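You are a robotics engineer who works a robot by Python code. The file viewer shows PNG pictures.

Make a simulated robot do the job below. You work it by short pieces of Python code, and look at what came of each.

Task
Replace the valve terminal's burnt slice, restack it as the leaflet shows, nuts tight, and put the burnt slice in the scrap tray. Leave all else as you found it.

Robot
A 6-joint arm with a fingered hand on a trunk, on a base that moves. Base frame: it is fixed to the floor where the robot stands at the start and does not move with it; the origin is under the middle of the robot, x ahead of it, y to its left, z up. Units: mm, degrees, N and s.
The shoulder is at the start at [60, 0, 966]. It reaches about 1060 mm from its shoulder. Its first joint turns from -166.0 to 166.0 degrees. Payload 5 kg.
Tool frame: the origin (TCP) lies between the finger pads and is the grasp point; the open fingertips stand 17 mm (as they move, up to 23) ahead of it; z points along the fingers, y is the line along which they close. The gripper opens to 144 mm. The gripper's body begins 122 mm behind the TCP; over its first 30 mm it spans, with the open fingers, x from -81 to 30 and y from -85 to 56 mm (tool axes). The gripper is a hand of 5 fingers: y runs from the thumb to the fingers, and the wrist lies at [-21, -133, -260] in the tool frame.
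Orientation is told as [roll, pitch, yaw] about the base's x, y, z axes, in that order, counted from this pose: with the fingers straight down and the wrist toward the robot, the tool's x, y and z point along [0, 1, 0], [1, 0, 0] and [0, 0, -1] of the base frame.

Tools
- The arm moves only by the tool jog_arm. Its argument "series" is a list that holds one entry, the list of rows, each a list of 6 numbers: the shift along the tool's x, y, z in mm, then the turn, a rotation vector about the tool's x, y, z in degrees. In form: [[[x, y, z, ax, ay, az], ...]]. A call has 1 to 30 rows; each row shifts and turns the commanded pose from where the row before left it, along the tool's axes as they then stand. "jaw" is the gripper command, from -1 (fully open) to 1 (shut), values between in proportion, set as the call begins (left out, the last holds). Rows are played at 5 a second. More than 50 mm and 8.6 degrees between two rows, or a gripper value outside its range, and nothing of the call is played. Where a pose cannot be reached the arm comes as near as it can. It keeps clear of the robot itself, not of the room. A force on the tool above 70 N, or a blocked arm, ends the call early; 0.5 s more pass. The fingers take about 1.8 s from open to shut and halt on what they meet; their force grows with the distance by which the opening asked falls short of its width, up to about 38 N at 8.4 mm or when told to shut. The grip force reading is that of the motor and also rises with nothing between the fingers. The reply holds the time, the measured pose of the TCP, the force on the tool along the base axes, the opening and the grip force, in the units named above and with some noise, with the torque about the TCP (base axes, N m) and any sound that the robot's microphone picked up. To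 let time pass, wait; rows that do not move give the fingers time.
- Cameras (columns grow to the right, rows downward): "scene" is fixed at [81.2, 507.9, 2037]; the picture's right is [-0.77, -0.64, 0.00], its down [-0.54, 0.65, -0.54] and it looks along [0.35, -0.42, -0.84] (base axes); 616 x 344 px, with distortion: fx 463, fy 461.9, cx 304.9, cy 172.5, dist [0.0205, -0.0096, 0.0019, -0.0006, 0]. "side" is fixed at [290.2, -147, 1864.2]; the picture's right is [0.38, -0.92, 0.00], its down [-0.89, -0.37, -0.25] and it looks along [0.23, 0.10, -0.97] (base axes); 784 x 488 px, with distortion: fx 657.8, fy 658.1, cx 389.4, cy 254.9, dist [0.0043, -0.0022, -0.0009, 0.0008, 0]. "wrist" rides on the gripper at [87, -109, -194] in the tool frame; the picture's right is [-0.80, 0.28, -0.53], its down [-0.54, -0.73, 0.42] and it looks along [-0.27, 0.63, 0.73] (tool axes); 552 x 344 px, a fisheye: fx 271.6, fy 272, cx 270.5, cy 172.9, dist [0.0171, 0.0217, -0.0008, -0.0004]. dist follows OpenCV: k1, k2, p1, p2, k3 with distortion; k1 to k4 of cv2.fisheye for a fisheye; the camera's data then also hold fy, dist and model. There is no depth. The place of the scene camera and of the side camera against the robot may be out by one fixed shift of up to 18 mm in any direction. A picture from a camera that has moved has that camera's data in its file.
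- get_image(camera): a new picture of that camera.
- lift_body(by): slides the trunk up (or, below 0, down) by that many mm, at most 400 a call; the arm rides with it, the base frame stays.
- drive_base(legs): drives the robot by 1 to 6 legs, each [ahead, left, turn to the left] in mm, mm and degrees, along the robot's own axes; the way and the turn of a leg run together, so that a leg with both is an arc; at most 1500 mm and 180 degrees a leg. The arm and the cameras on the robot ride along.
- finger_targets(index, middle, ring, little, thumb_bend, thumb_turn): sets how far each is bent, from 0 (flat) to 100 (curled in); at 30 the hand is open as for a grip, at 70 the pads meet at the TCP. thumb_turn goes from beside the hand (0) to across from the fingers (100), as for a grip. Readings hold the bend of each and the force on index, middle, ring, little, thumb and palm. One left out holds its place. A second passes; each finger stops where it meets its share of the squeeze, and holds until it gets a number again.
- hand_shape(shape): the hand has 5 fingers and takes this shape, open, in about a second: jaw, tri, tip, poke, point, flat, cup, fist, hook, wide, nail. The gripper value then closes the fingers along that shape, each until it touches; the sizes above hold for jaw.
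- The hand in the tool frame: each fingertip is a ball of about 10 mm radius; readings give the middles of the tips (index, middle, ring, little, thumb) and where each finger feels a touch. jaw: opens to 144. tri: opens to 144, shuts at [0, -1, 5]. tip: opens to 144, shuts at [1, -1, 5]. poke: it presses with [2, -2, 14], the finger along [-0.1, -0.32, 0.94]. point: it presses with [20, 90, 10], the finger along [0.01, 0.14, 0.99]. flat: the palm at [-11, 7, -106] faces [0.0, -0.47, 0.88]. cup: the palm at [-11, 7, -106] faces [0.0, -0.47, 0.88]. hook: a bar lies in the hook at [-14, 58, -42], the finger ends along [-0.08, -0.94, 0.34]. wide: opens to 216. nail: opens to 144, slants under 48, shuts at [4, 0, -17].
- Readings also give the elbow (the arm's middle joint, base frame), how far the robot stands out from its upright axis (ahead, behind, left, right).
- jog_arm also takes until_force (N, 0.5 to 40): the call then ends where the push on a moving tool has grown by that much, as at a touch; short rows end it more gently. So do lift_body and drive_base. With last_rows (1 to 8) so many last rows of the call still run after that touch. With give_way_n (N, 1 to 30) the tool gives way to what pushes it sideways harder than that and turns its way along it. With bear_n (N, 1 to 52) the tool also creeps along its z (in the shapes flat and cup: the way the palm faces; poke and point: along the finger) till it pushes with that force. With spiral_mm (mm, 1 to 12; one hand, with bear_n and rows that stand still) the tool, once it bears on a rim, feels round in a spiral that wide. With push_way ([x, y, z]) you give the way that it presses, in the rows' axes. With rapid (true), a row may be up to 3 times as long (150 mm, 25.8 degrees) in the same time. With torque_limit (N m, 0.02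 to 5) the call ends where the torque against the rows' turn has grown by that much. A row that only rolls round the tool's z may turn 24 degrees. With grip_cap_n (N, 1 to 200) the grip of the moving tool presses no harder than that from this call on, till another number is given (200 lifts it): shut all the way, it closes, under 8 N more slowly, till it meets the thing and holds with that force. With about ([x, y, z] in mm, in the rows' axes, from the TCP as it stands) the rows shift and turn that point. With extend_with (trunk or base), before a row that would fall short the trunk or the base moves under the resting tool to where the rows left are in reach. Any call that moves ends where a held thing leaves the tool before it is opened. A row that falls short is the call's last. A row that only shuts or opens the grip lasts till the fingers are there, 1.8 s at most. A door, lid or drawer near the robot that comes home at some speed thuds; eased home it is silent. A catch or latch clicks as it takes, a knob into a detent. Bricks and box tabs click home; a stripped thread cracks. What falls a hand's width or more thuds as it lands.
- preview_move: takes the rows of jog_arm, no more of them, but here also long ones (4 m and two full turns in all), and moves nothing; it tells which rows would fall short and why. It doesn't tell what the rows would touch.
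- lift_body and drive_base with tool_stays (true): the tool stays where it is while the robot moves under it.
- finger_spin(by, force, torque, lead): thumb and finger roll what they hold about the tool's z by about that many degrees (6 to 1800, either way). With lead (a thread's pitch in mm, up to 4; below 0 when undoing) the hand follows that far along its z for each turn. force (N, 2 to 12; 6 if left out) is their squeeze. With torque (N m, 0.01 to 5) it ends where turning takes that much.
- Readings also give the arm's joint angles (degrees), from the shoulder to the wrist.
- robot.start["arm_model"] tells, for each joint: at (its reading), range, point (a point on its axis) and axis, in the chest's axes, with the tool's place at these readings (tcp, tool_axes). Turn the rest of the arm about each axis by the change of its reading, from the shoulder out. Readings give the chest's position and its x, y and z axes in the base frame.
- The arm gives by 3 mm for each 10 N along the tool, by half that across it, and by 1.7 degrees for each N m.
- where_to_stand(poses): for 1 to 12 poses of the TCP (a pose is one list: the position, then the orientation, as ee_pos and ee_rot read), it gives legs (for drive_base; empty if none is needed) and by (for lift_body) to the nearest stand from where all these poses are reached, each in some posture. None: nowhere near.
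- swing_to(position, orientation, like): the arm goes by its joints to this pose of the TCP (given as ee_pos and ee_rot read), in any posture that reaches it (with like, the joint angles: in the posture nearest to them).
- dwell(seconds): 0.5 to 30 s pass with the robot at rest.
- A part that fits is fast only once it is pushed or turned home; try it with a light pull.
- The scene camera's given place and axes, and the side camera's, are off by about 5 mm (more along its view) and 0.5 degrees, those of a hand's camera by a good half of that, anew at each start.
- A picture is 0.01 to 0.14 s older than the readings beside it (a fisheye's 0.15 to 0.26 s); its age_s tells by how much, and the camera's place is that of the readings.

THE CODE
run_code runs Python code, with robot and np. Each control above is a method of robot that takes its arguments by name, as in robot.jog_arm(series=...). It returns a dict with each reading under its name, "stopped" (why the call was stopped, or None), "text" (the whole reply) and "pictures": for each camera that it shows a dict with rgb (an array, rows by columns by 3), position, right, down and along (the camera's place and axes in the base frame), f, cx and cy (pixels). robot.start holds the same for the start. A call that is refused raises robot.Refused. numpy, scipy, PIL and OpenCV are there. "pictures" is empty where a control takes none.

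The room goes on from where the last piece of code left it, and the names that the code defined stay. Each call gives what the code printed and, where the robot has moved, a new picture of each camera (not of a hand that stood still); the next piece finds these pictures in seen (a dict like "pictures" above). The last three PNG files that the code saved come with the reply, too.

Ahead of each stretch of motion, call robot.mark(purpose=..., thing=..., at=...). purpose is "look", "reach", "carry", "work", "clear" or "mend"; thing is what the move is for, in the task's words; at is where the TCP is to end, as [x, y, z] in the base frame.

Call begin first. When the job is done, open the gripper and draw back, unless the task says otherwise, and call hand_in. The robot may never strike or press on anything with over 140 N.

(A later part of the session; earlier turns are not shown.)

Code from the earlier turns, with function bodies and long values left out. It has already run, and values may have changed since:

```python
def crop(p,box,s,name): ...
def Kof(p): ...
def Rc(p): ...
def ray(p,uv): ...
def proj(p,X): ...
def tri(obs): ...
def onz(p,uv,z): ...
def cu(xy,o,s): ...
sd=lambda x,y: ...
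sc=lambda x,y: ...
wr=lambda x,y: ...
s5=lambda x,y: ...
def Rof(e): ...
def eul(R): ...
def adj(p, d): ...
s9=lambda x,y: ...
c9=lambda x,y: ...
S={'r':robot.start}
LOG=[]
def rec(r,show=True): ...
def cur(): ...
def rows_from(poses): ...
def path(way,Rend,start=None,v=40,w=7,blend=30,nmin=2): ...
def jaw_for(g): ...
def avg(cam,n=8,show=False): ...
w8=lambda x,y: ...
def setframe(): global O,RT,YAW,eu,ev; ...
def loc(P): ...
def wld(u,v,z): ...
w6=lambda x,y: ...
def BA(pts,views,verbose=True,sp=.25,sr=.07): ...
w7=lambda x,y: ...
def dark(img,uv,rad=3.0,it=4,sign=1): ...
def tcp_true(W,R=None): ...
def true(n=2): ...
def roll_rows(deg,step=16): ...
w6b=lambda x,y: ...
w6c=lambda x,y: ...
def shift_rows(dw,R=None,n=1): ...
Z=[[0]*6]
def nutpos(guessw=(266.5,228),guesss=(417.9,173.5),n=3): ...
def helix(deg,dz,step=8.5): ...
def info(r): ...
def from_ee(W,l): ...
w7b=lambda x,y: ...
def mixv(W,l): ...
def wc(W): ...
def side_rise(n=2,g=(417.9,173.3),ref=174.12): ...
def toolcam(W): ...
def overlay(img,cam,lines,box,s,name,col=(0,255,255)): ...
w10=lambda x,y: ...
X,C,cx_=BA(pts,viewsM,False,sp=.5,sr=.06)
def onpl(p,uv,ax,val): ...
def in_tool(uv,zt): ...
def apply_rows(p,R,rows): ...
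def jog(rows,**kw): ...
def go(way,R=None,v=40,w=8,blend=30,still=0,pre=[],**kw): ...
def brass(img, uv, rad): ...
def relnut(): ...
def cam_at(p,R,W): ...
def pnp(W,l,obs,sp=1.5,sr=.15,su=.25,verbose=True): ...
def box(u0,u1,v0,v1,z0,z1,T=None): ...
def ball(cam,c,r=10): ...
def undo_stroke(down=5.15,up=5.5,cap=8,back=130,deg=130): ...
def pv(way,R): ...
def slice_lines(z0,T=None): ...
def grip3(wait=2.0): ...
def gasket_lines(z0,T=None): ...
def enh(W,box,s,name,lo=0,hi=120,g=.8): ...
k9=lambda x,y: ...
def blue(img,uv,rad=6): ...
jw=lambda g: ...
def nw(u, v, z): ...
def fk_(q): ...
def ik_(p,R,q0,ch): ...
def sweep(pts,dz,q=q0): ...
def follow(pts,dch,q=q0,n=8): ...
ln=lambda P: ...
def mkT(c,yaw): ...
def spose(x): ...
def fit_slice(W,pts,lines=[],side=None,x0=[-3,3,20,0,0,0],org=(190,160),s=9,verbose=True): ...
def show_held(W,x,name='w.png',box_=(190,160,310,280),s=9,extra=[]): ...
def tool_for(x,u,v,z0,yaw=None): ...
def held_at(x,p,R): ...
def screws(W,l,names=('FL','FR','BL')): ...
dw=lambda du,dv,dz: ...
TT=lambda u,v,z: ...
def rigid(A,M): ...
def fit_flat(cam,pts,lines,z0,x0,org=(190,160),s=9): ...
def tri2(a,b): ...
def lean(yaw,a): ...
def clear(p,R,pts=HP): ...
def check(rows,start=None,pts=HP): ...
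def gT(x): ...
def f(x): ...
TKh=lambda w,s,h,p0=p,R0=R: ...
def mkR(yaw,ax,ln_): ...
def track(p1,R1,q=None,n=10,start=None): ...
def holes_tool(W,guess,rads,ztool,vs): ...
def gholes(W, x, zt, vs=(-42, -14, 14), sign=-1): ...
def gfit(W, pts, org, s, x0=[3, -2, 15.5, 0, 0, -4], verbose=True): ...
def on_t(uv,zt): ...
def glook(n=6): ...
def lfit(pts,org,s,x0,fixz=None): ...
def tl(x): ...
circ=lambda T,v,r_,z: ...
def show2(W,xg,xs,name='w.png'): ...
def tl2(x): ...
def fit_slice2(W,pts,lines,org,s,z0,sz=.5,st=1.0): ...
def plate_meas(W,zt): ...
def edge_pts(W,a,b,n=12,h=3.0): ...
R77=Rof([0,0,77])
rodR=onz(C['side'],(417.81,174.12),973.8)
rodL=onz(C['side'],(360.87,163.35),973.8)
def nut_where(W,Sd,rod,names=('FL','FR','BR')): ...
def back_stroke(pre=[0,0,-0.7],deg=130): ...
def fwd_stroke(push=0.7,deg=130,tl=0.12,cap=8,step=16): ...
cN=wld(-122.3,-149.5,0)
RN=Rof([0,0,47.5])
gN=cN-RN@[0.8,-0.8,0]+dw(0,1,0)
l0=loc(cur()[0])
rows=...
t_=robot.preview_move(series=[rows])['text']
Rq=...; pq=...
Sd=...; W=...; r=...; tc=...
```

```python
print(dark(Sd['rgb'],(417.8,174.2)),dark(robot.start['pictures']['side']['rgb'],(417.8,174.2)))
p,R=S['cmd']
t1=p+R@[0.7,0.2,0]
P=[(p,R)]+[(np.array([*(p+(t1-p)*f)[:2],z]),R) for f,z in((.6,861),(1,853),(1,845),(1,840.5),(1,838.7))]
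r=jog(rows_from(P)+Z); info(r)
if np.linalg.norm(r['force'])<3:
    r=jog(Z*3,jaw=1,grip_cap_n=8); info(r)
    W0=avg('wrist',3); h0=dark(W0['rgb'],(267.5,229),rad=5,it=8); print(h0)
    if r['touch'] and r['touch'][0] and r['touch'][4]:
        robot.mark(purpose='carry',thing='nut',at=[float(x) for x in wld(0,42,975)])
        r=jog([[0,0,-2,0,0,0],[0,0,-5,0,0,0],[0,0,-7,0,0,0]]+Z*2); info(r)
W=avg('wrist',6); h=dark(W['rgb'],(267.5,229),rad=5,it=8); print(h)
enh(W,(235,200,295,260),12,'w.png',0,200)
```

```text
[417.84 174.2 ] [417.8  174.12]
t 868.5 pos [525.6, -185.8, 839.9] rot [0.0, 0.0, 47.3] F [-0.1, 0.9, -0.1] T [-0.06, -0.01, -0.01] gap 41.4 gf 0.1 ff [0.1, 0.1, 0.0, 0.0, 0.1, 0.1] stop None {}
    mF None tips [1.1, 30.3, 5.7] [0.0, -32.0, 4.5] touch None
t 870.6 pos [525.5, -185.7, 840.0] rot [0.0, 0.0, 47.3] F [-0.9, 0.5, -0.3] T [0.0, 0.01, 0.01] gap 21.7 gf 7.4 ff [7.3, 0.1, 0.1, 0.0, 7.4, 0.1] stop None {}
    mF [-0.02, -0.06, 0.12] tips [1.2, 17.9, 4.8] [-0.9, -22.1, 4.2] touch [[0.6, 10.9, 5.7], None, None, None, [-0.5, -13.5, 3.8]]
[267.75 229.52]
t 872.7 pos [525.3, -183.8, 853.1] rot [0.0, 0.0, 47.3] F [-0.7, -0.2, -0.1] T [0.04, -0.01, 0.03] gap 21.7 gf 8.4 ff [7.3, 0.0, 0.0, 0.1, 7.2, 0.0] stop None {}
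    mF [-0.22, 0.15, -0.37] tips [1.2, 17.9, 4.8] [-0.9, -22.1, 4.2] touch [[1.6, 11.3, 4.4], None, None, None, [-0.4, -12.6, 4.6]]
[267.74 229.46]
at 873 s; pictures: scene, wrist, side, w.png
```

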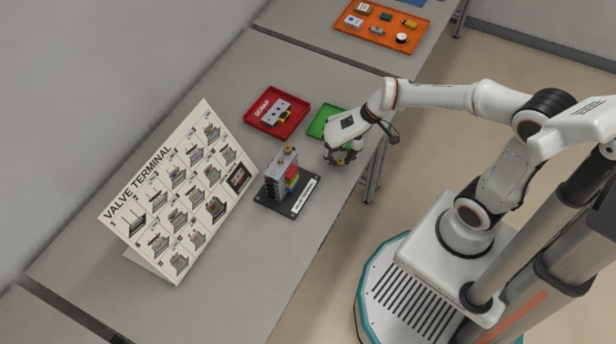

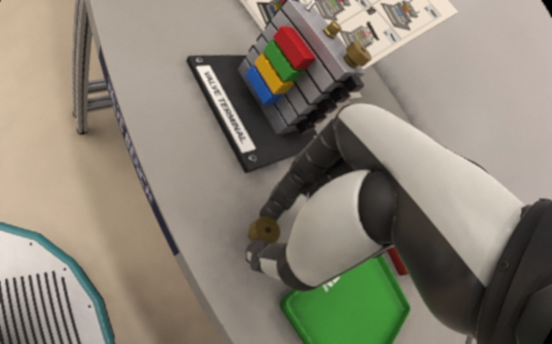

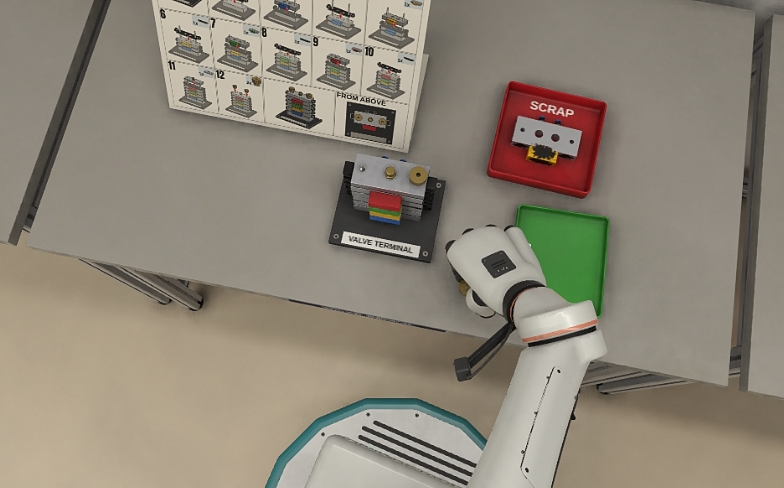

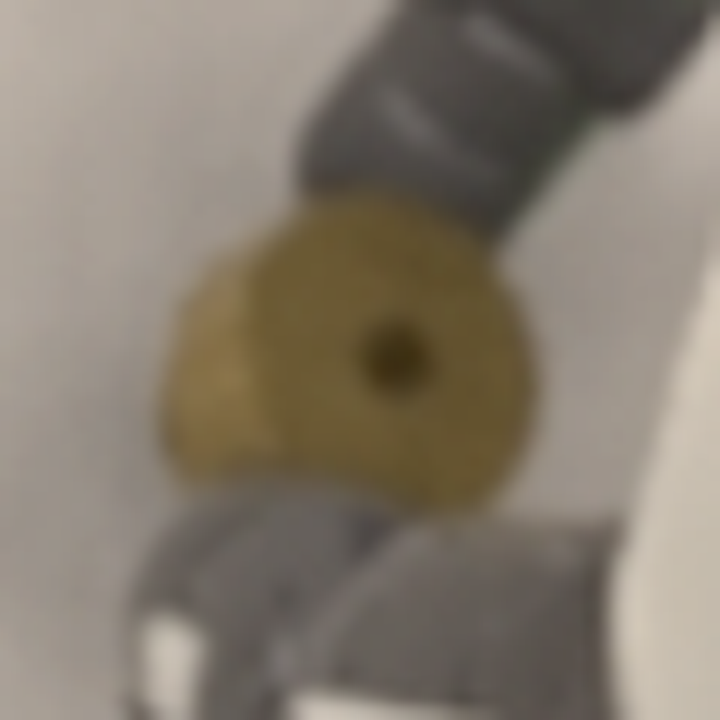

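```python
nc=on_t(h,-3.6); print(nc)
tg=wld(-0.8,42.4,989.5)-R77@[nc[0],nc[1],0]
S['cmd']=cur(); l0=loc(cur()[0])
rows=path([wld(l0[0]+3,l0[1]+3,935),wld(-75,-35,1008),tg+[0,0,6],tg],R77,start=S['cmd'],v=26,w=6,blend=[55,60,10])
print(len(rows))
t_=robot.preview_move(series=[rows+[[0,0,17,0,0,0],[0,0,0,0,0,65],[0,0,0,0,0,65]]])['text']; print(t_[:60])
pq,Rq=S['cmd']
for row in rows:
    pq,Rq=apply_rows(pq,Rq,[row]); print(np.round(loc(pq)),round(eul(Rq)[2]),end=' ')
if t_.startswith('every'):
    r=jog(rows+Z*3); info(r)
    W=avg('wrist',8); crop(W,(0,0,552,344),2,'w2.png')
    Sd=avg('side',8); crop(Sd,(325,130,405,200),12,'s.png')
```

```text
[ 0.56 -1.17 -3.6 ]
16
every row is in reach
fingertips at the last pose, as now be
[-120. -147.  860.] 48 [-119. -146.  876.] 49 [-118. -144.  898.] 52 [-115. -137.  920.] 54 [-111. -126.  939.] 56 [-105. -112.  956.] 58 [-98. -94. 968.] 60 [-91. -76. 980.] 62 [-82. -58. 990.] 64 [-71. -39. 998.] 66 [ -59.  -21. 1002.] 69 [ -44.   -3. 1003.] 71 [ -29.   13. 1000.] 73 [-13.  30. 998.] 75 [ -2.  41. 995.] 76 [  0.  43. 990.] 77 t 877.4 pos [605.1, 25.5, 990.4] rot [-0.2, 0.0, 76.9] F [0.3, 0.2, -0.4] T [0.02, -0.02, 0.01] gap 20.9 gf 8.2 ff [7.2, 0.0, 0.0, 0.1, 7.3, 0.0] stop None {}
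    mF [0.32, 0.37, -0.51] tips [1.2, 17.9, 4.8] [0.9, -21.7, 4.5] touch [[2.0, 11.2, 5.7], None, None, None, [-0.2, -12.2, 4.5]]
at 877 s; pictures: scene, wrist, side, w2.png, s.png
```

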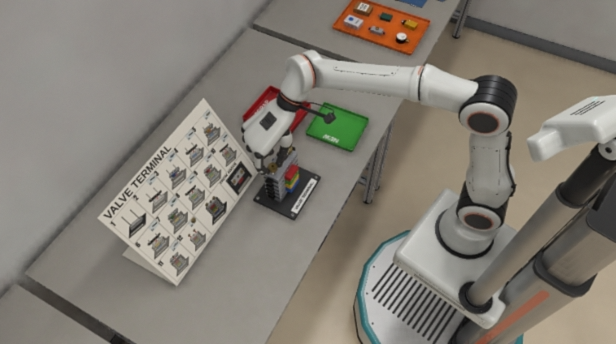

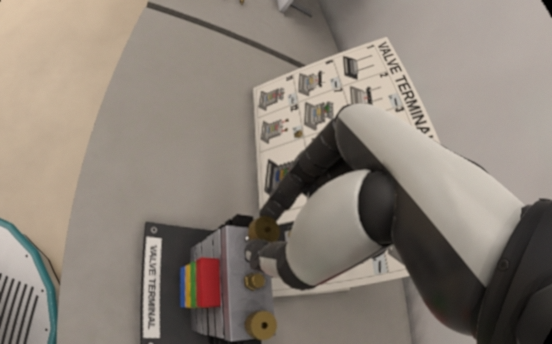

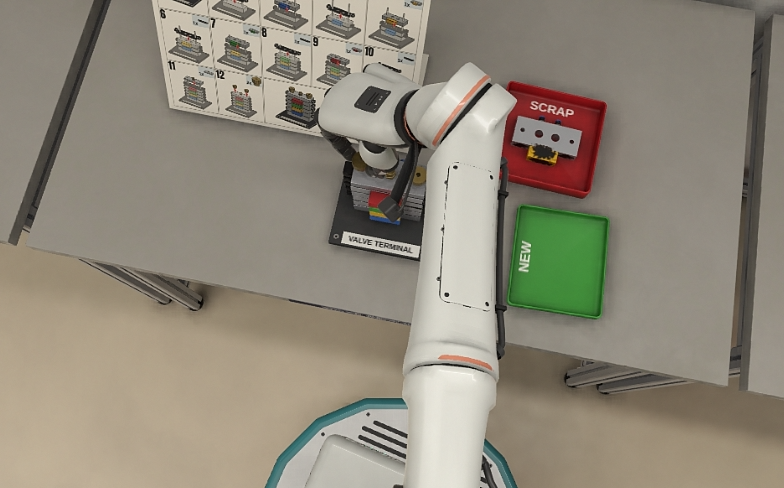

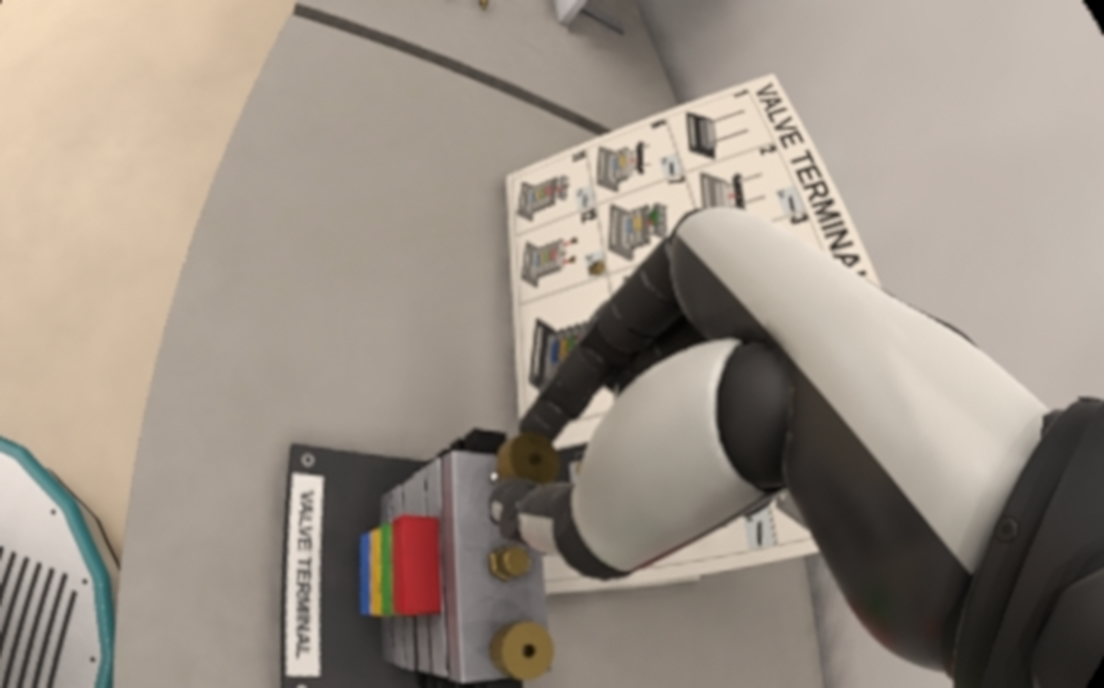

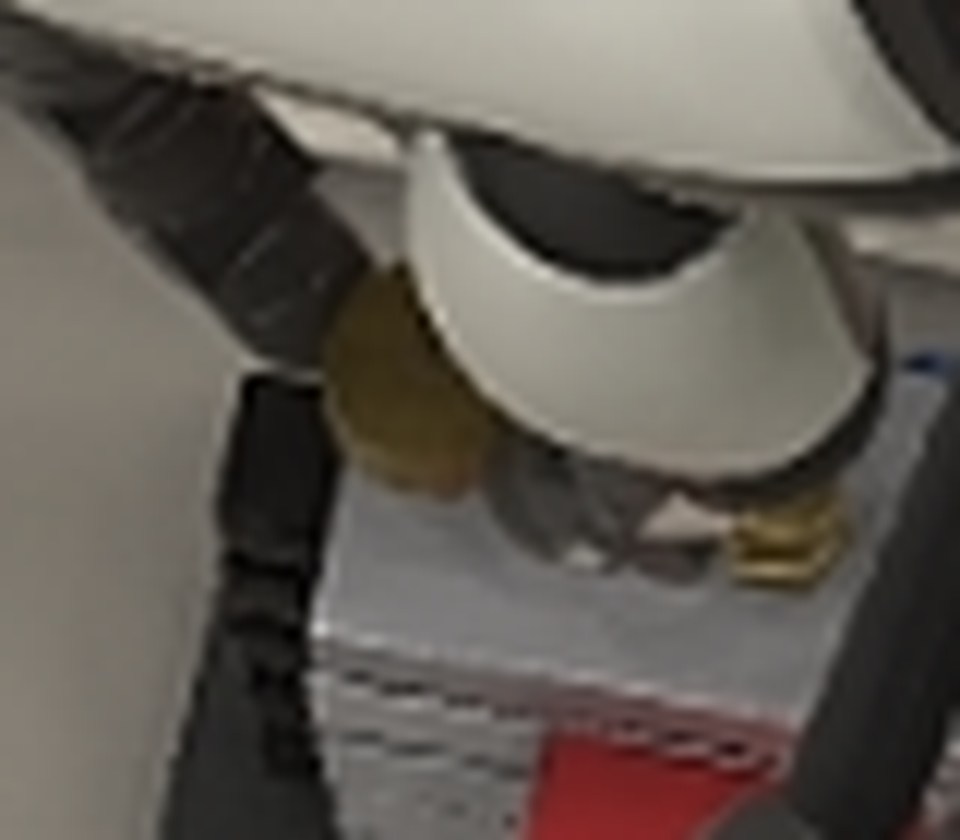

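```python
def nutL(W,zt=-3.7):
    l=dict(ee_pos=W['ee'][:3],ee_rot=W['ee'][3:]) if 'ee' in W else S['r']
    ob=screws(W,l,('FL',)); c=cam_at(np.array(l['ee_pos']),Rof(l['ee_rot']),W)
    ob.append((rodR,dark(W['rgb'],proj(c,rodR)[0],rad=5,it=8))); print(ob[0][1],ob[1][1])
    pp,RR=pnp(W,l,ob); h=dark(W['rgb'],(267.7,229.5),rad=5,it=8)
    top=pp+RR@on_t(h,zt); print('h',h,'top-rod',loc(top)-loc(rodL),'tcp',loc(pp),'reading',loc(np.array(l['ee_pos'])))
    return pp,RR,top
pp,RR,top=nutL(W)
c=cam_at(pp,RR,W)
ci=lambda P0,r_,z: np.array([[P0[0]+r_*np.cos(t),P0[1]+r_*np.sin(t),z] for t in np.linspace(0,6.3,30)])
overlay(W,c,[ci(rodL,3,952.3),ci(rodL,3,966.5),ci(rodR,13,973.8),ci(top,13,top[2])]+box(-24,24,-55,55,952.3,952.3,wld),(205,205,295,344),7,'w.png')
overlay(Sd,C['side'],[ci(top,13,top[2]),ci(top,13,top[2]-13)],(345,145,385,180),24,'s.png')
```

```text
[153.41 229.71] [264.1  324.99]
pnp corr [ 0.48 -0.37 -1.07 -0.02 -0.05 -0.  ] res [ 0.05  0.07 -0.04 -0.03]
h [267.25 229.2 ] top-rod [-1.74 -0.37 19.22] tcp [ -0.16  42.22 989.33] reading [ -0.57  42.67 990.4 ]
at 877 s; pictures: w.png, s.png
```

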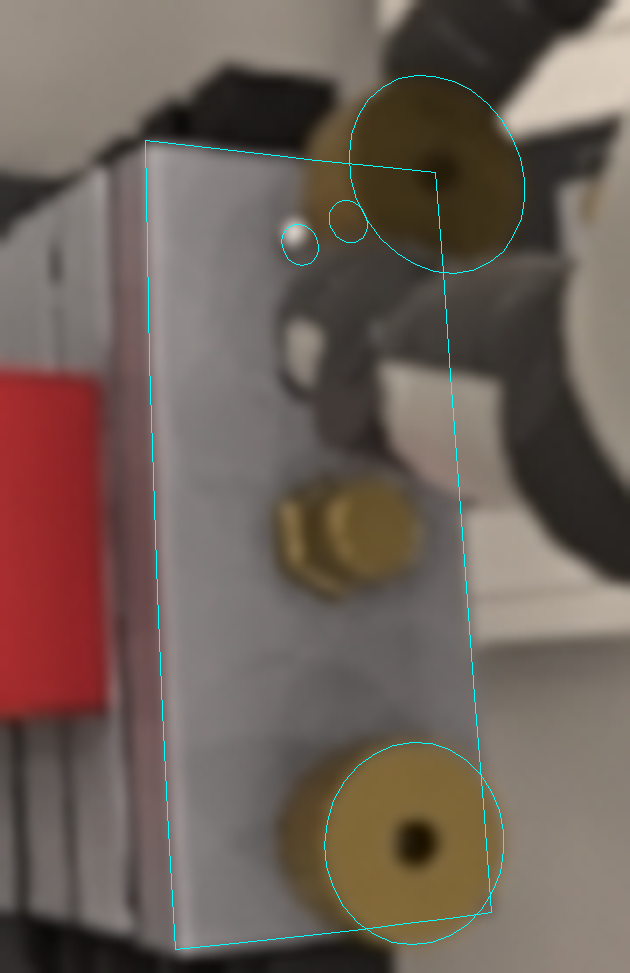

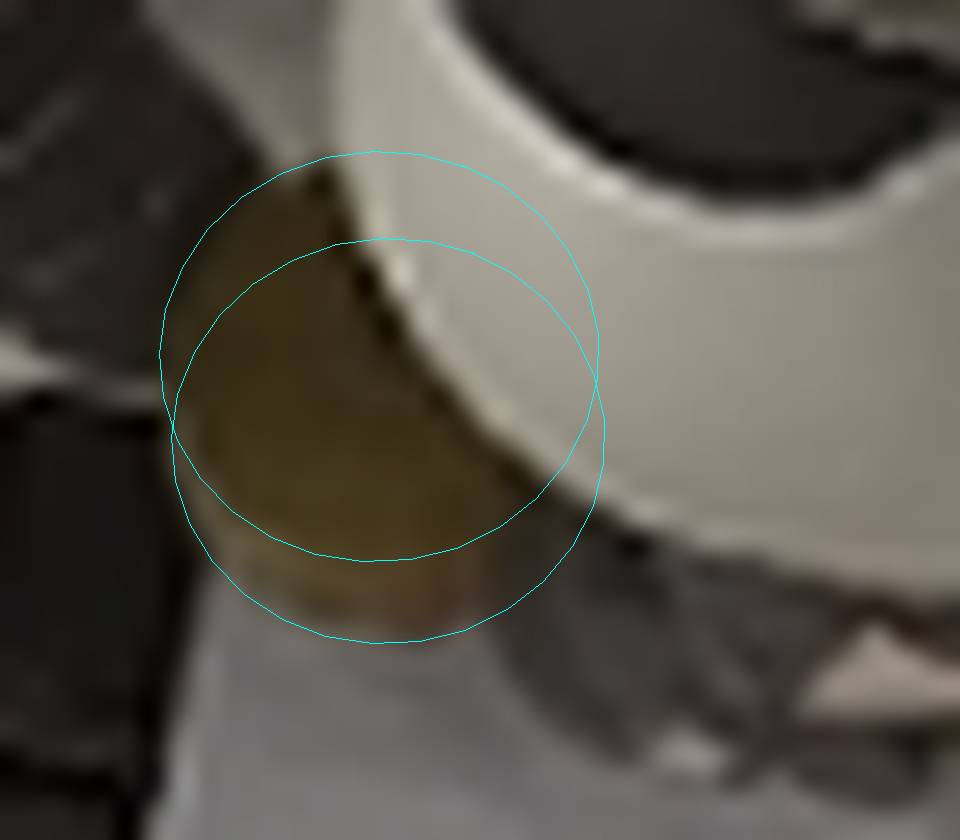

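```python
p,R=S['cmd']
d=dw(1.5,0.35,0)
P=[(p,R),(p+d+[0,0,-1.5],R)]+[(p+d+[0,0,-z],R) for z in (3.5,5,6.5,8,10,12.5,14.5,16,17.5,19)]
r=jog(rows_from(P)+Z*2,until_force=3); info(r)
W=avg('wrist',6); enh(W,(215,180,325,290),8,'w.png',0,220)
pp,RR,top=nutL(W)
```

```text
t 880.0 pos [607.4, 26.2, 976.0] rot [-0.2, 0.0, 76.9] F [-1.2, -0.2, 0.9] T [0.01, 0.0, -0.04] gap 20.9 gf 7.9 ff [7.6, 0.0, 0.0, 0.0, 7.6, 0.0] stop stopped in row 11: the force on the tool changed by as much as was asked; the commanded pose now lies on the row's line, as far along as the tool got {}
    mF None tips [1.5, 19.7, 5.3] [0.9, -21.7, 4.5] touch [[0.9, 11.1, 4.7], None, None, None, [1.1, -13.2, 4.0]]
[154.72 226.94] [271.99 325.55]
pnp corr [-0.94 -0.9  -0.88 -0.04  0.    0.02] res [-0.03  0.05 -0.01 -0.02]
h [267.46 228.91] top-rod [-0.61 -0.09  5.01] tcp [  0.73  42.21 975.12] reading [  1.83  42.91 976.  ]
at 880 s; pictures: scene, wrist, side, w.png
```

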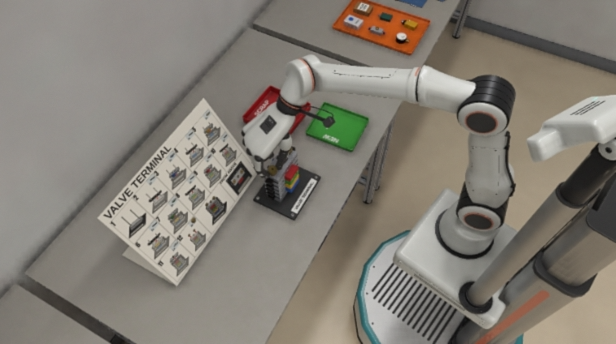

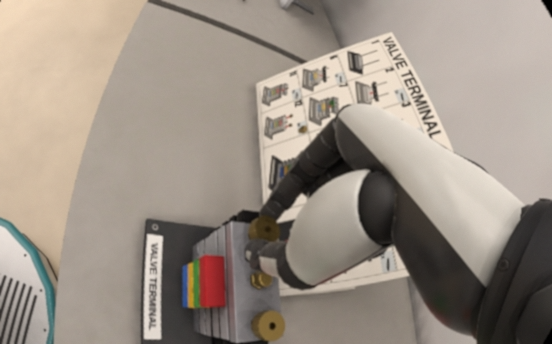

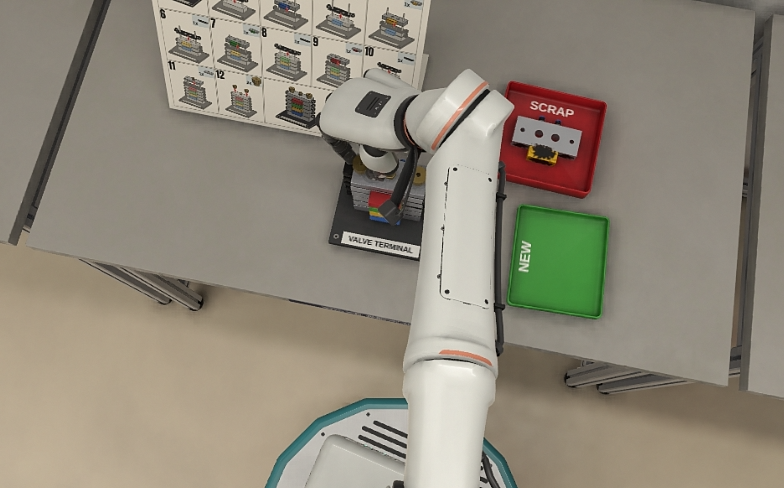

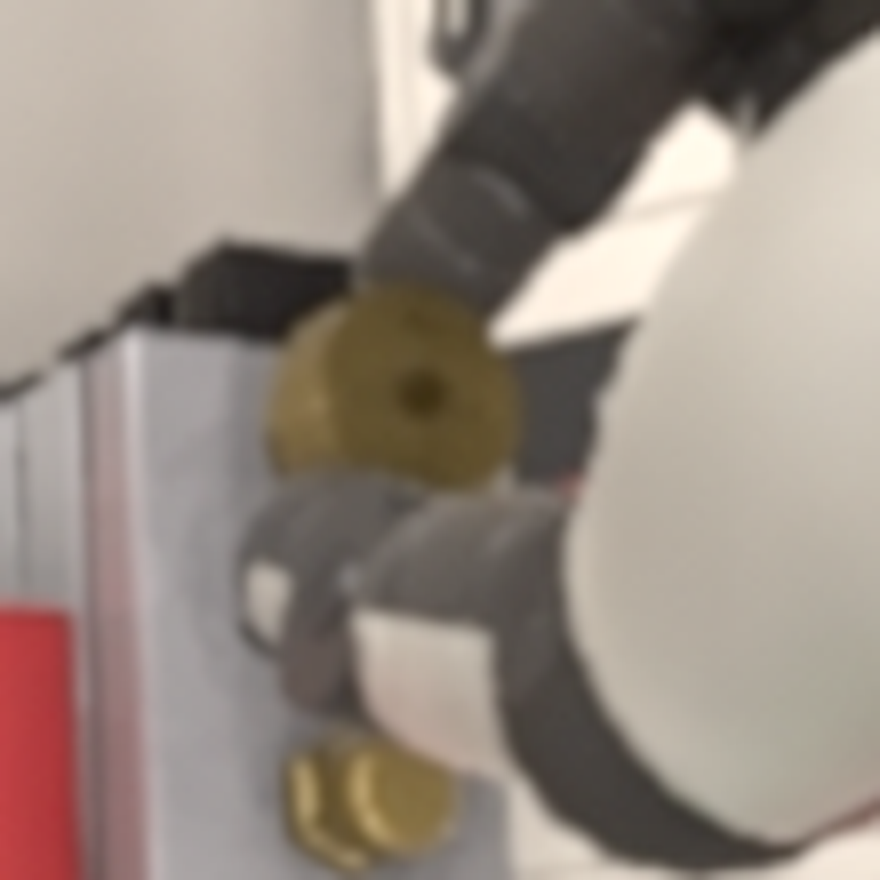

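```python
robot.mark(purpose='work',thing='nut',at=[float(x) for x in cur()[0]])
r=jog([[0,0,0.8,0,0,0]]+helix(130,0.45)+Z,about=[0.7,-0.4,0],torque_limit=0.15); info(r)
def heightL(n=6):
    W=avg('wrist',n); l=dict(ee_pos=W['ee'][:3],ee_rot=W['ee'][3:]) if 'ee' in W else S['r']
    ob=screws(W,l,('FL',)); c=cam_at(np.array(l['ee_pos']),Rof(l['ee_rot']),W)
    ob.append((rodR,dark(W['rgb'],proj(c,rodR)[0],rad=5,it=8))); pp,RR=pnp(W,l,ob,verbose=False); c=cam_at(pp,RR,W)
    h=dark(W['rgb'],(267.5,228.5),rad=5,it=8); zs=np.linspace(-3,8,111); e=[np.linalg.norm(proj(c,rodL+[0,0,z])[0]-h) for z in zs]
    print('   rise',round(zs[np.argmin(e)],1),'miss px',round(min(e),2),'axis in tool',np.round(RR.T@(rodL-pp),1)); return W
if not r['stopped']:
    for i in range(2):
        a=jog(Z+[[0.5,-0.2,-0.6,0,0,0] if i==0 else [0,0,-0.4,0,0,0]]+roll_rows(-130,20)+Z,jaw=jaw_for(35)); W=heightL()
        if a['stopped'] or np.linalg.norm(a['force'])>5: break
        r=fwd_stroke(0.75); info(r)
        if r['stopped'] or np.linalg.norm(r['force'])>10: break
enh(W,(215,180,325,290),8,'w.png',0,220)
```

```text
t 883.9 pos [606.3, 25.9, 975.2] rot [0.2, -0.3, -52.7] F [0.7, -2.3, 2.2] T [-0.07, -0.01, 0.02] gap 20.8 gf 7.9 ff [8.7, 0.0, 0.0, 0.0, 6.6, 0.0] stop None {}
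    mF None tips [1.3, 18.5, 6.2] [0.2, -20.8, 4.4] touch [[1.1, 12.4, 4.9], None, None, None, [0.1, -12.0, 3.6]]
t 887.9 pos [606.8, 25.7, 976.8] rot [-0.2, 0.0, 77.2] F [-1.0, 0.8, -0.2] T [-0.02, -0.03, -0.03] gap 34.1 gf 0.0 ff [0.0, 0.0, 0.0, 0.0, 0.0, 0.1] stop None {}
   rise 3.6 miss px 0.36 axis in tool [ 0.6 -0.2  0.7]
t 891.8 pos [606.6, 25.7, 974.3] rot [-0.1, -0.1, -52.9] F [-1.6, 0.3, 1.8] T [0.01, -0.02, 0.0] gap 19.7 gf 8.1 ff [7.3, 0.0, 0.0, 0.1, 8.7, 0.0] stop None {}
    mF None tips [0.3, 20.5, 6.2] [-1.2, -20.1, 3.4] touch [[-0.3, 12.2, 5.3], None, None, None, [2.1, -11.5, 4.2]]
t 895.9 pos [606.4, 25.1, 975.1] rot [0.0, 0.2, 77.2] F [0.6, -0.1, -0.1] T [-0.07, 0.0, -0.01] gap 32.5 gf 0.0 ff [0.0, 0.1, 0.0, 0.0, 0.0, 0.1] stop None {}
   rise 3.1 miss px 0.53 axis in tool [ 1.3  0.5 -1. ]
t 899.7 pos [607.4, 24.7, 973.1] rot [0.3, -0.1, -52.9] F [1.0, -1.7, 0.3] T [-0.03, 0.01, 0.02] gap 19.2 gf 7.6 ff [8.8, 0.1, 0.0, 0.0, 6.6, 0.0] stop None {}
    mF None tips [0.8, 19.3, 6.1] [-1.3, -19.8, 4.1] touch [[-0.1, 12.2, 6.0], None, None, None, [2.8, -13.5, 4.7]]
at 900 s; pictures: scene, wrist, side, w.png
```

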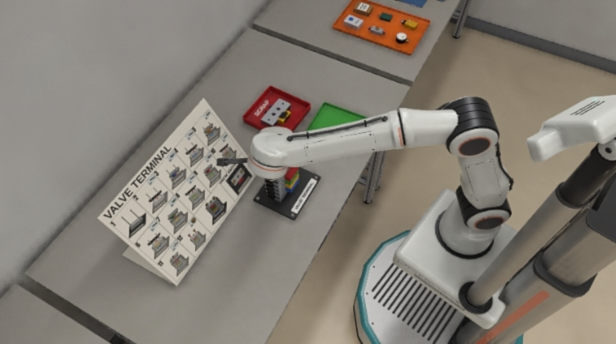

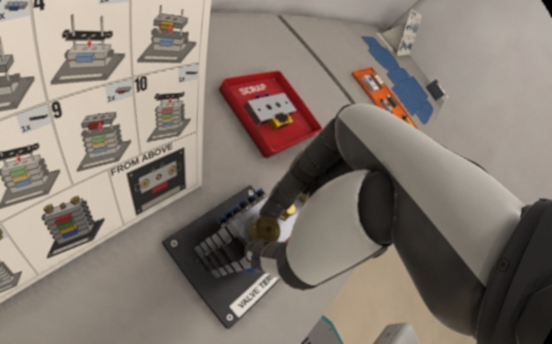

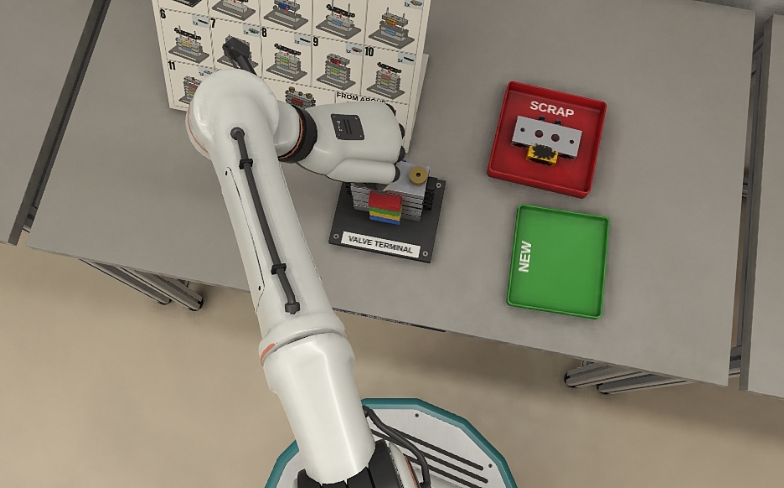

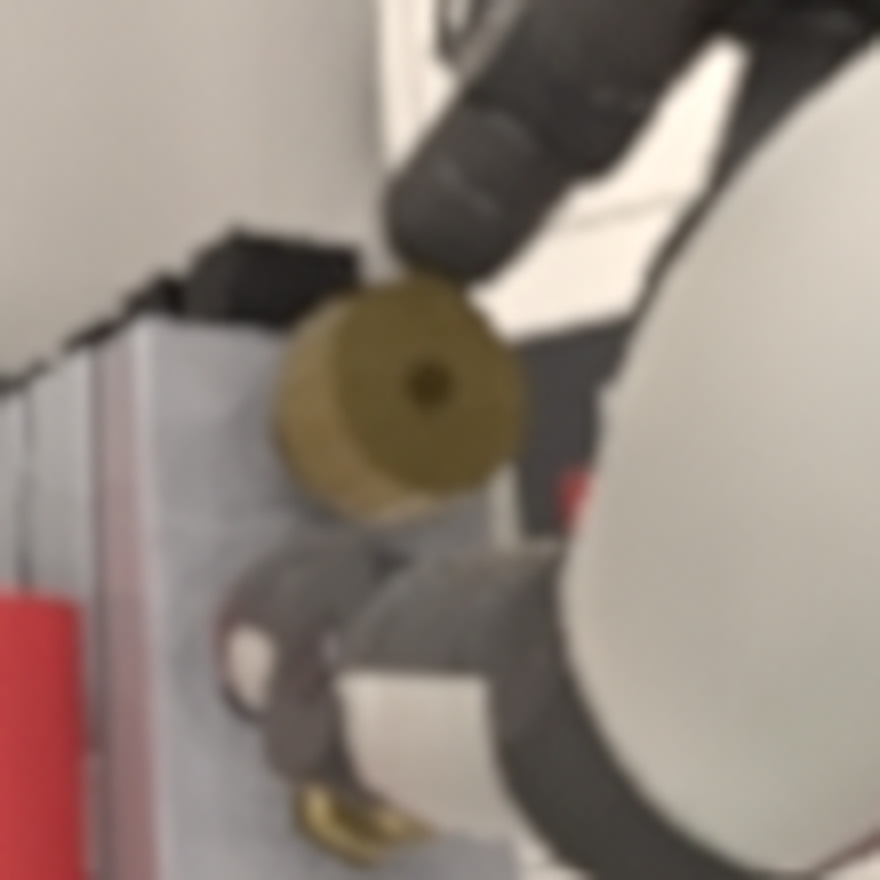

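```python
for i in range(5):
    a=jog(Z+[[0,0,-0.6,0,0,0]]+roll_rows(-130,20),jaw=jaw_for(35)); W=heightL(4)
    if a['stopped'] or np.linalg.norm(a['force'])>5: break
    r=fwd_stroke(0.7)
    if r['stopped'] or np.linalg.norm(r['force'])>10: break
```

```text
t 903.5 pos [606.3, 25.9, 975.4] rot [-0.3, 0.0, 77.1] F [0.0, 0.2, 0.1] T [-0.02, 0.02, -0.01] gap 36.8 gf 0.0 ff [0.0, 0.0, 0.0, 0.0, 0.0, 0.1] stop None {}
   rise 1.7 miss px 0.35 axis in tool [ 0.5  0.  -1.2]
t 907.3 pos [606.8, 26.3, 973.6] rot [0.2, 0.0, -52.9] F [-0.6, -2.0, 0.8] T [-0.02, -0.04, 0.0] gap 20.2 gf 8.0 ff [7.5, 0.1, 0.0, 0.1, 6.7, 0.0] stop None {}
t 911.4 pos [605.3, 26.3, 974.1] rot [0.0, 0.1, 77.3] F [0.6, 0.5, 0.1] T [-0.04, 0.06, 0.05] gap 36.7 gf 0.2 ff [0.0, 0.0, 0.0, 0.0, 0.1, 0.0] stop None {}
   rise 2.4 miss px 0.71 axis in tool [ 1.6 -0.6 -1.7]
t 915.2 pos [607.6, 24.7, 974.1] rot [0.1, -0.2, -52.9] F [1.3, 0.0, 0.8] T [-0.03, -0.02, 0.02] gap 22.2 gf 8.1 ff [7.1, 0.1, 0.0, 0.0, 6.9, 0.0] stop None {}
t 919.1 pos [605.3, 25.7, 974.7] rot [-0.3, -0.2, 77.5] F [0.3, -0.1, 0.1] T [-0.01, 0.02, 0.03] gap 33.3 gf 0.1 ff [0.1, 0.0, 0.1, 0.0, 0.0, 0.0] stop None {}
   rise 0.7 miss px 0.36 axis in tool [ 0.2  0.2 -1.5]
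t 922.8 pos [606.1, 25.9, 972.8] rot [0.4, -0.1, -52.9] F [0.9, -1.2, 0.8] T [-0.06, 0.02, 0.03] gap 23.2 gf 8.3 ff [6.9, 0.0, 0.0, 0.0, 6.0, 0.1] stop None {}
t 926.6 pos [606.5, 26.0, 973.4] rot [-0.3, 0.0, 77.4] F [-0.3, -0.7, 0.7] T [0.01, -0.06, -0.02] gap 35.4 gf 0.0 ff [0.1, 0.0, 0.0, 0.1, 0.1, 0.1] stop None {}
   rise -0.4 miss px 0.19 axis in tool [ 0.5  0.2 -3.4]
t 930.5 pos [605.9, 24.9, 974.2] rot [0.3, -0.2, -52.7] F [2.0, -3.2, 1.9] T [-0.02, -0.05, 0.03] gap 18.4 gf 7.8 ff [8.9, 0.0, 0.0, 0.0, 6.2, 0.0] stop None {}
t 934.4 pos [605.6, 25.3, 974.4] rot [-0.1, -0.1, 77.3] F [-1.4, 0.2, 0.5] T [-0.02, -0.02, -0.01] gap 37.0 gf 0.2 ff [0.0, 0.0, 0.0, 0.0, 0.0, 0.0] stop None {}
   rise 1.3 miss px 0.33 axis in tool [ 1.4 -0.  -1.4]
t 938.3 pos [605.5, 25.4, 974.0] rot [0.4, -0.3, -52.8] F [0.5, -2.0, 1.5] T [-0.02, 0.02, 0.03] gap 16.8 gf 8.5 ff [8.9, 0.0, 0.0, 0.0, 6.7, 0.0] stop None {}
at 938 s; pictures: scene, wrist, side
```

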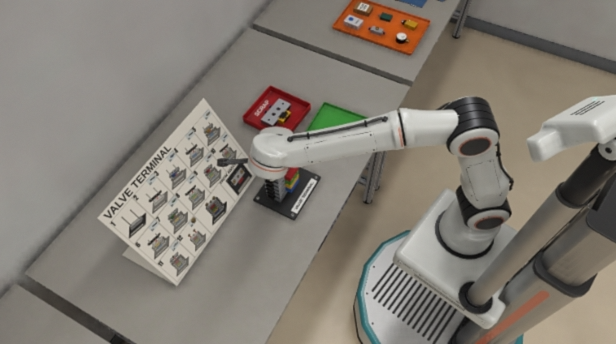

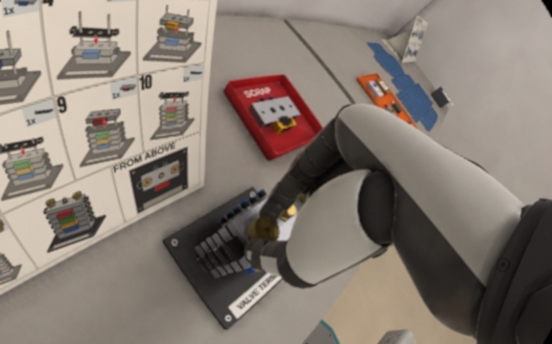

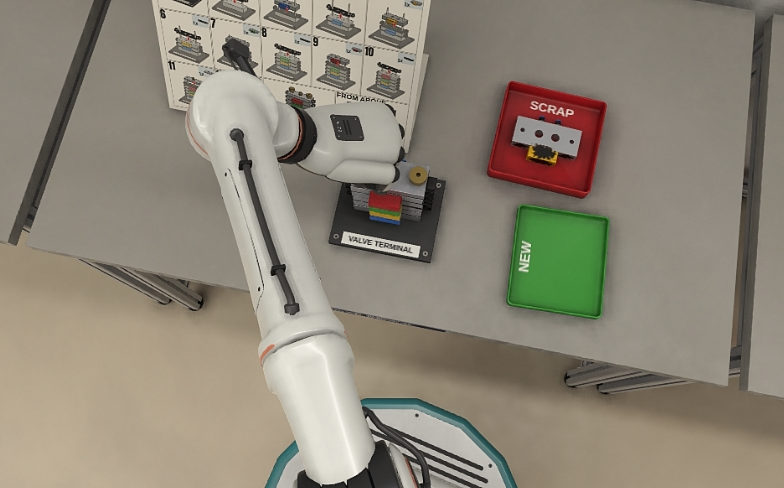

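```python
for i in range(4):
    a=jog(Z+[[0,0,-0.65,0,0,0]]+roll_rows(-130,20),jaw=jaw_for(35))
    if a['stopped'] or np.linalg.norm(a['force'])>5: break
    r=fwd_stroke(0.7,tl=0.10)
    if r['stopped'] or np.linalg.norm(r['force'])>10 or r['wrist_torque'][2]>0.1: break
print(i)
```

```text
t 942.1 pos [606.4, 25.2, 972.9] rot [-0.3, -0.2, 77.2] F [0.3, 0.3, -0.3] T [-0.02, 0.06, 0.02] gap 34.7 gf 0.1 ff [0.1, 0.0, 0.0, 0.0, 0.0, 0.0] stop None {}
t 946.0 pos [606.7, 26.5, 973.3] rot [0.2, 0.0, -52.9] F [-1.3, -2.9, 0.8] T [-0.04, 0.04, 0.07] gap 20.4 gf 8.2 ff [7.2, 0.0, 0.0, 0.0, 6.8, 0.1] stop None {}
t 949.8 pos [607.1, 25.7, 974.2] rot [-0.4, -0.1, 77.5] F [0.4, -0.4, -1.0] T [0.02, -0.01, -0.04] gap 34.9 gf 0.1 ff [0.0, 0.0, 0.0, 0.0, 0.0, 0.0] stop None {}
t 953.6 pos [605.7, 25.2, 973.1] rot [0.3, -0.1, -52.7] F [0.6, -1.4, -0.8] T [-0.02, -0.01, 0.05] gap 22.4 gf 8.0 ff [7.7, 0.0, 0.0, 0.0, 5.7, 0.1] stop None {}
t 957.5 pos [605.9, 26.1, 974.4] rot [-0.4, 0.0, 77.5] F [0.4, 0.4, 0.2] T [0.01, 0.0, -0.02] gap 34.6 gf 0.0 ff [0.0, 0.0, 0.0, 0.0, 0.0, 0.0] stop None {}
t 961.5 pos [606.4, 26.4, 974.0] rot [0.0, -0.1, -52.6] F [-0.1, -0.3, 1.4] T [-0.03, -0.01, 0.07] gap 21.5 gf 7.7 ff [7.2, 0.0, 0.1, 0.1, 6.6, 0.0] stop None {}
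t 965.3 pos [605.8, 26.1, 974.4] rot [-0.2, 0.1, 77.7] F [0.3, 0.2, 0.6] T [0.02, -0.01, 0.02] gap 34.4 gf 0.2 ff [0.0, 0.0, 0.0, 0.0, 0.0, 0.0] stop None {}
t 969.7 pos [606.9, 25.9, 973.5] rot [0.2, -0.2, -52.2] F [0.5, -1.6, 0.5] T [0.02, -0.04, 0.13] gap 21.5 gf 8.0 ff [8.7, 0.0, 0.0, 0.0, 6.5, 0.1] stop stopped in row 12: the torque grew by the amount asked; the commanded pose is now the measured one {}
3
at 970 s; pictures: scene, wrist, side
```

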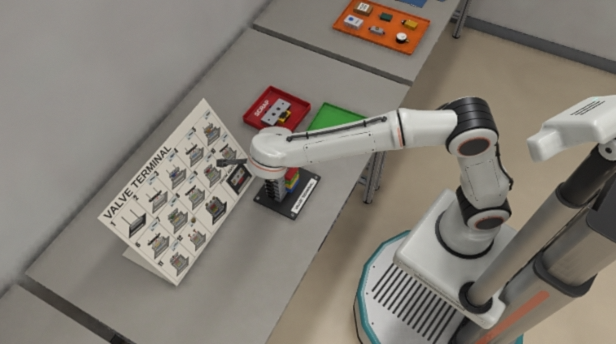

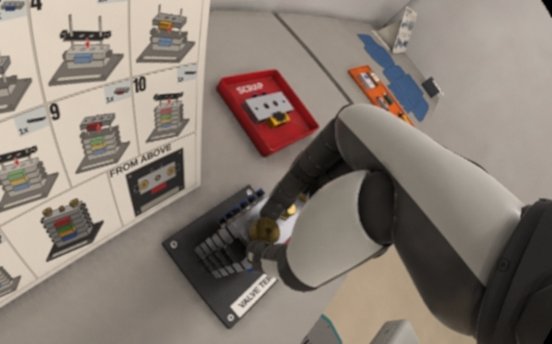

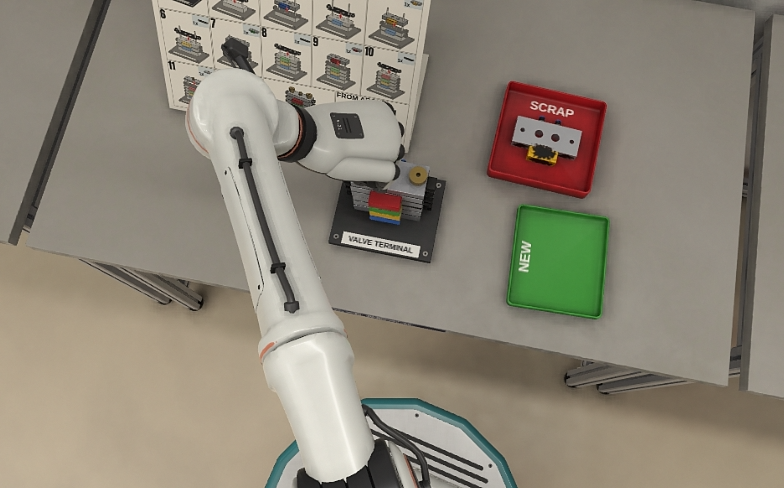

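```python
a=jog(Z+[[0,0,-0.3,0,0,0]]+roll_rows(-100,20)+Z,jaw=jaw_for(35))
W1=avg('wrist',8)
r=rec(robot.finger_spin(by=200,force=12,torque=0.28,lead=1.0)); print(r['text'][-260:]); S['cmd']=cur()
W=avg('wrist',8); enh(W,(215,180,325,290),8,'w.png',0,220); enh(W1,(215,180,325,290),8,'w0.png',0,220)
```

```text
t 972.9 pos [606.8, 27.0, 975.1] rot [-0.6, -0.2, 47.8] F [0.4, 0.8, 0.2] T [0.02, -0.01, -0.01] gap 36.7 gf 0.1 ff [0.0, 0.0, 0.0, 0.0, 0.0, 0.0] stop None {}
t 993.1 pos [618.5, 32.8, 972.0] rot [0.5, -0.3, -85.2] F [-1.4, -0.4, 0.5] T [0.0, 0.0, -0.01] gap 27.1 gf 0.2 ff [0.0, 0.0, 0.0, 0.1, 0.1, 0.0] stop None {}
ft (down, up): [-375.0, 215.0]
robot x, y, heading: [51.6, -255.0, -0.2]
stands out: [659.0, 319.0, 473.0, 319.0]
chest position: [51.3, -251.1, 965.7]
chest axes: [[1.0, 0.0, -0.001], [0.0, 1.0, -0.0015], [0.001, 0.0015, 1.0]]
fingers rolled: 200.0
strokes: 4
at 993 s; pictures: scene, wrist, side, w.png, w0.png
```

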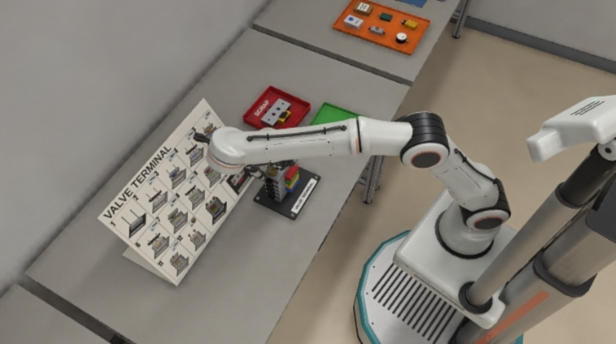

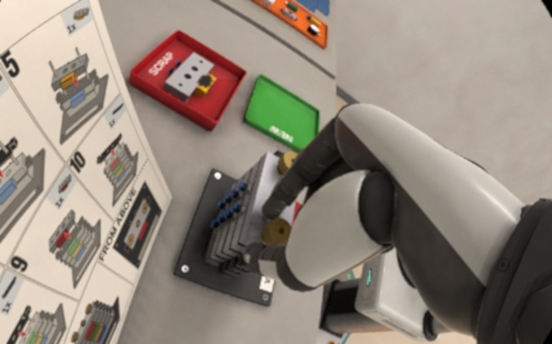

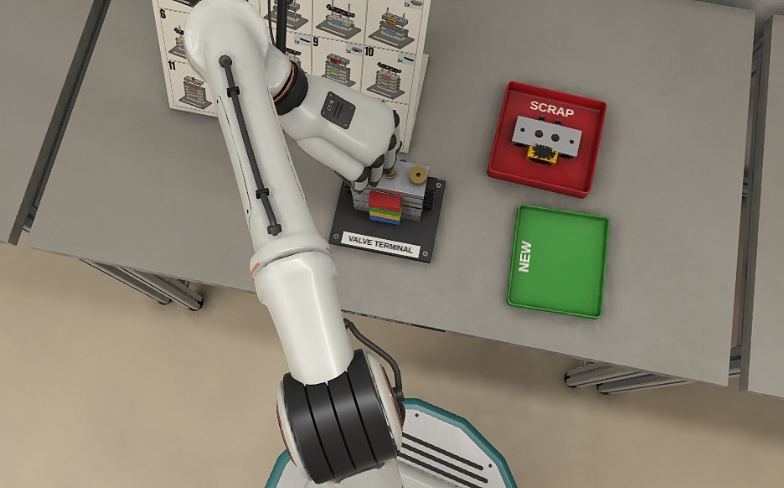

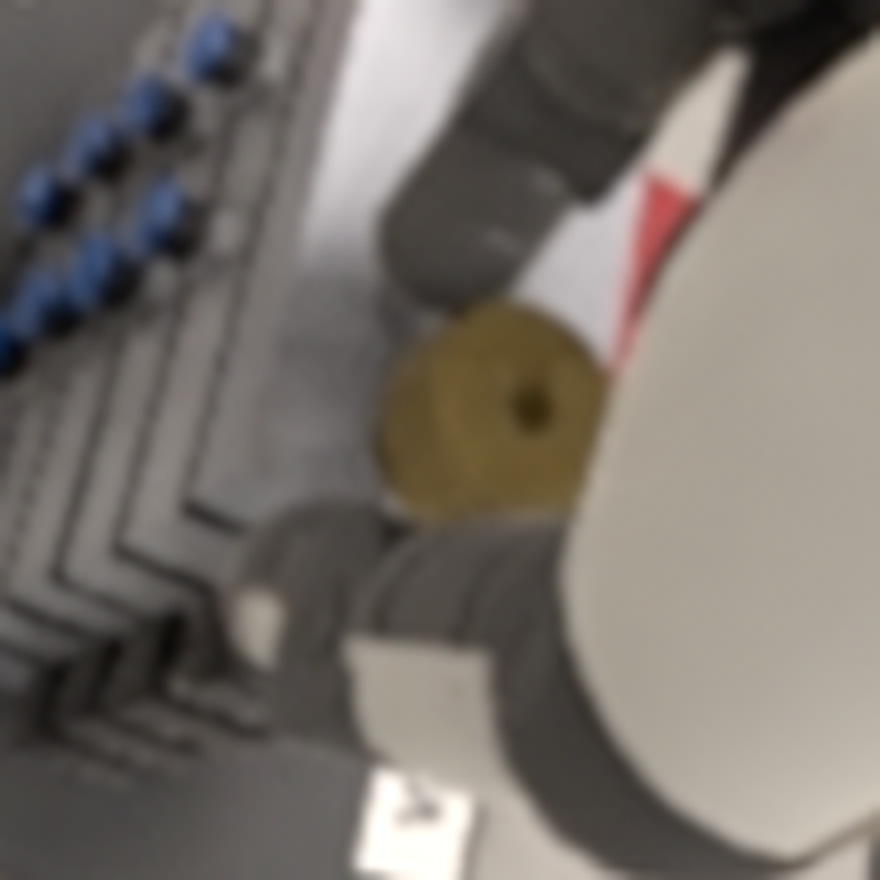

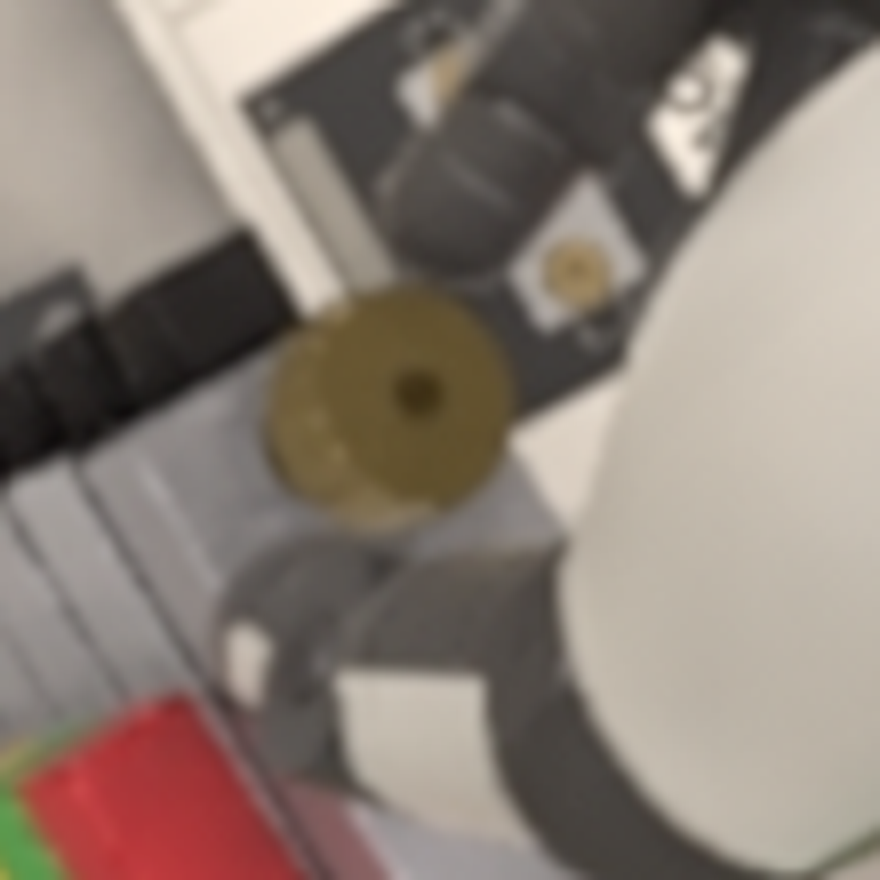

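```python
S['cmd']=cur(); p,R=cur(); print(loc(p))
ctr=np.array([606.4,25.8,973.8]); R55=Rof([0,0,58])
pre=[[0,0,-8,0,0,0],[0,0,-15,0,0,0]]
st=apply_rows(p,R,pre)
rows=pre+path([ctr+[0,0,24]],R55,start=st,v=20,w=8.4)
pq,Rq=apply_rows(p,R,rows); print(len(rows),pq,eul(Rq),eul(apply_rows(p,R,rows[:12])[1]))
robot.mark(purpose='mend',thing='nut',at=[float(x) for x in ctr])
r=jog(rows+[[0,0,4,0,0,0]]+Z*2,jaw=jaw_for(37)); info(r)
W=avg('wrist',6); enh(W,(215,180,325,290),8,'w.png',0,220)
zt=cur()[0][2]-973.8; h=dark(W['rgb'],proj(tc,np.array([0,0,zt]))[0],rad=4.5,it=8); print(h,on_t(h,zt))
Sd=avg('side',8); crop(Sd,(335,145,445,235),9,'s.png')
```

```text
[ 14.01  47.19 972.  ]
23 [606.4  25.8 997.8] [ 0.  0. 58.] [  0.16  -0.34 -17.37]
t 998.4 pos [607.3, 25.9, 992.8] rot [0.2, 0.0, 57.8] F [0.4, 0.4, -0.1] T [0.05, -0.01, -0.04] gap 34.7 gf 0.0 ff [0.1, 0.0, 0.0, 0.0, 0.1, 0.0] stop None {}
    mF [0.85, 0.2, -0.07] tips [-0.3, 26.8, 6.3] [0.4, -30.2, 3.7] touch None
[255.43 234.54] [ 0.81 -0.02 19.  ]
at 998 s; pictures: scene, wrist, side, w.png, s.png
```

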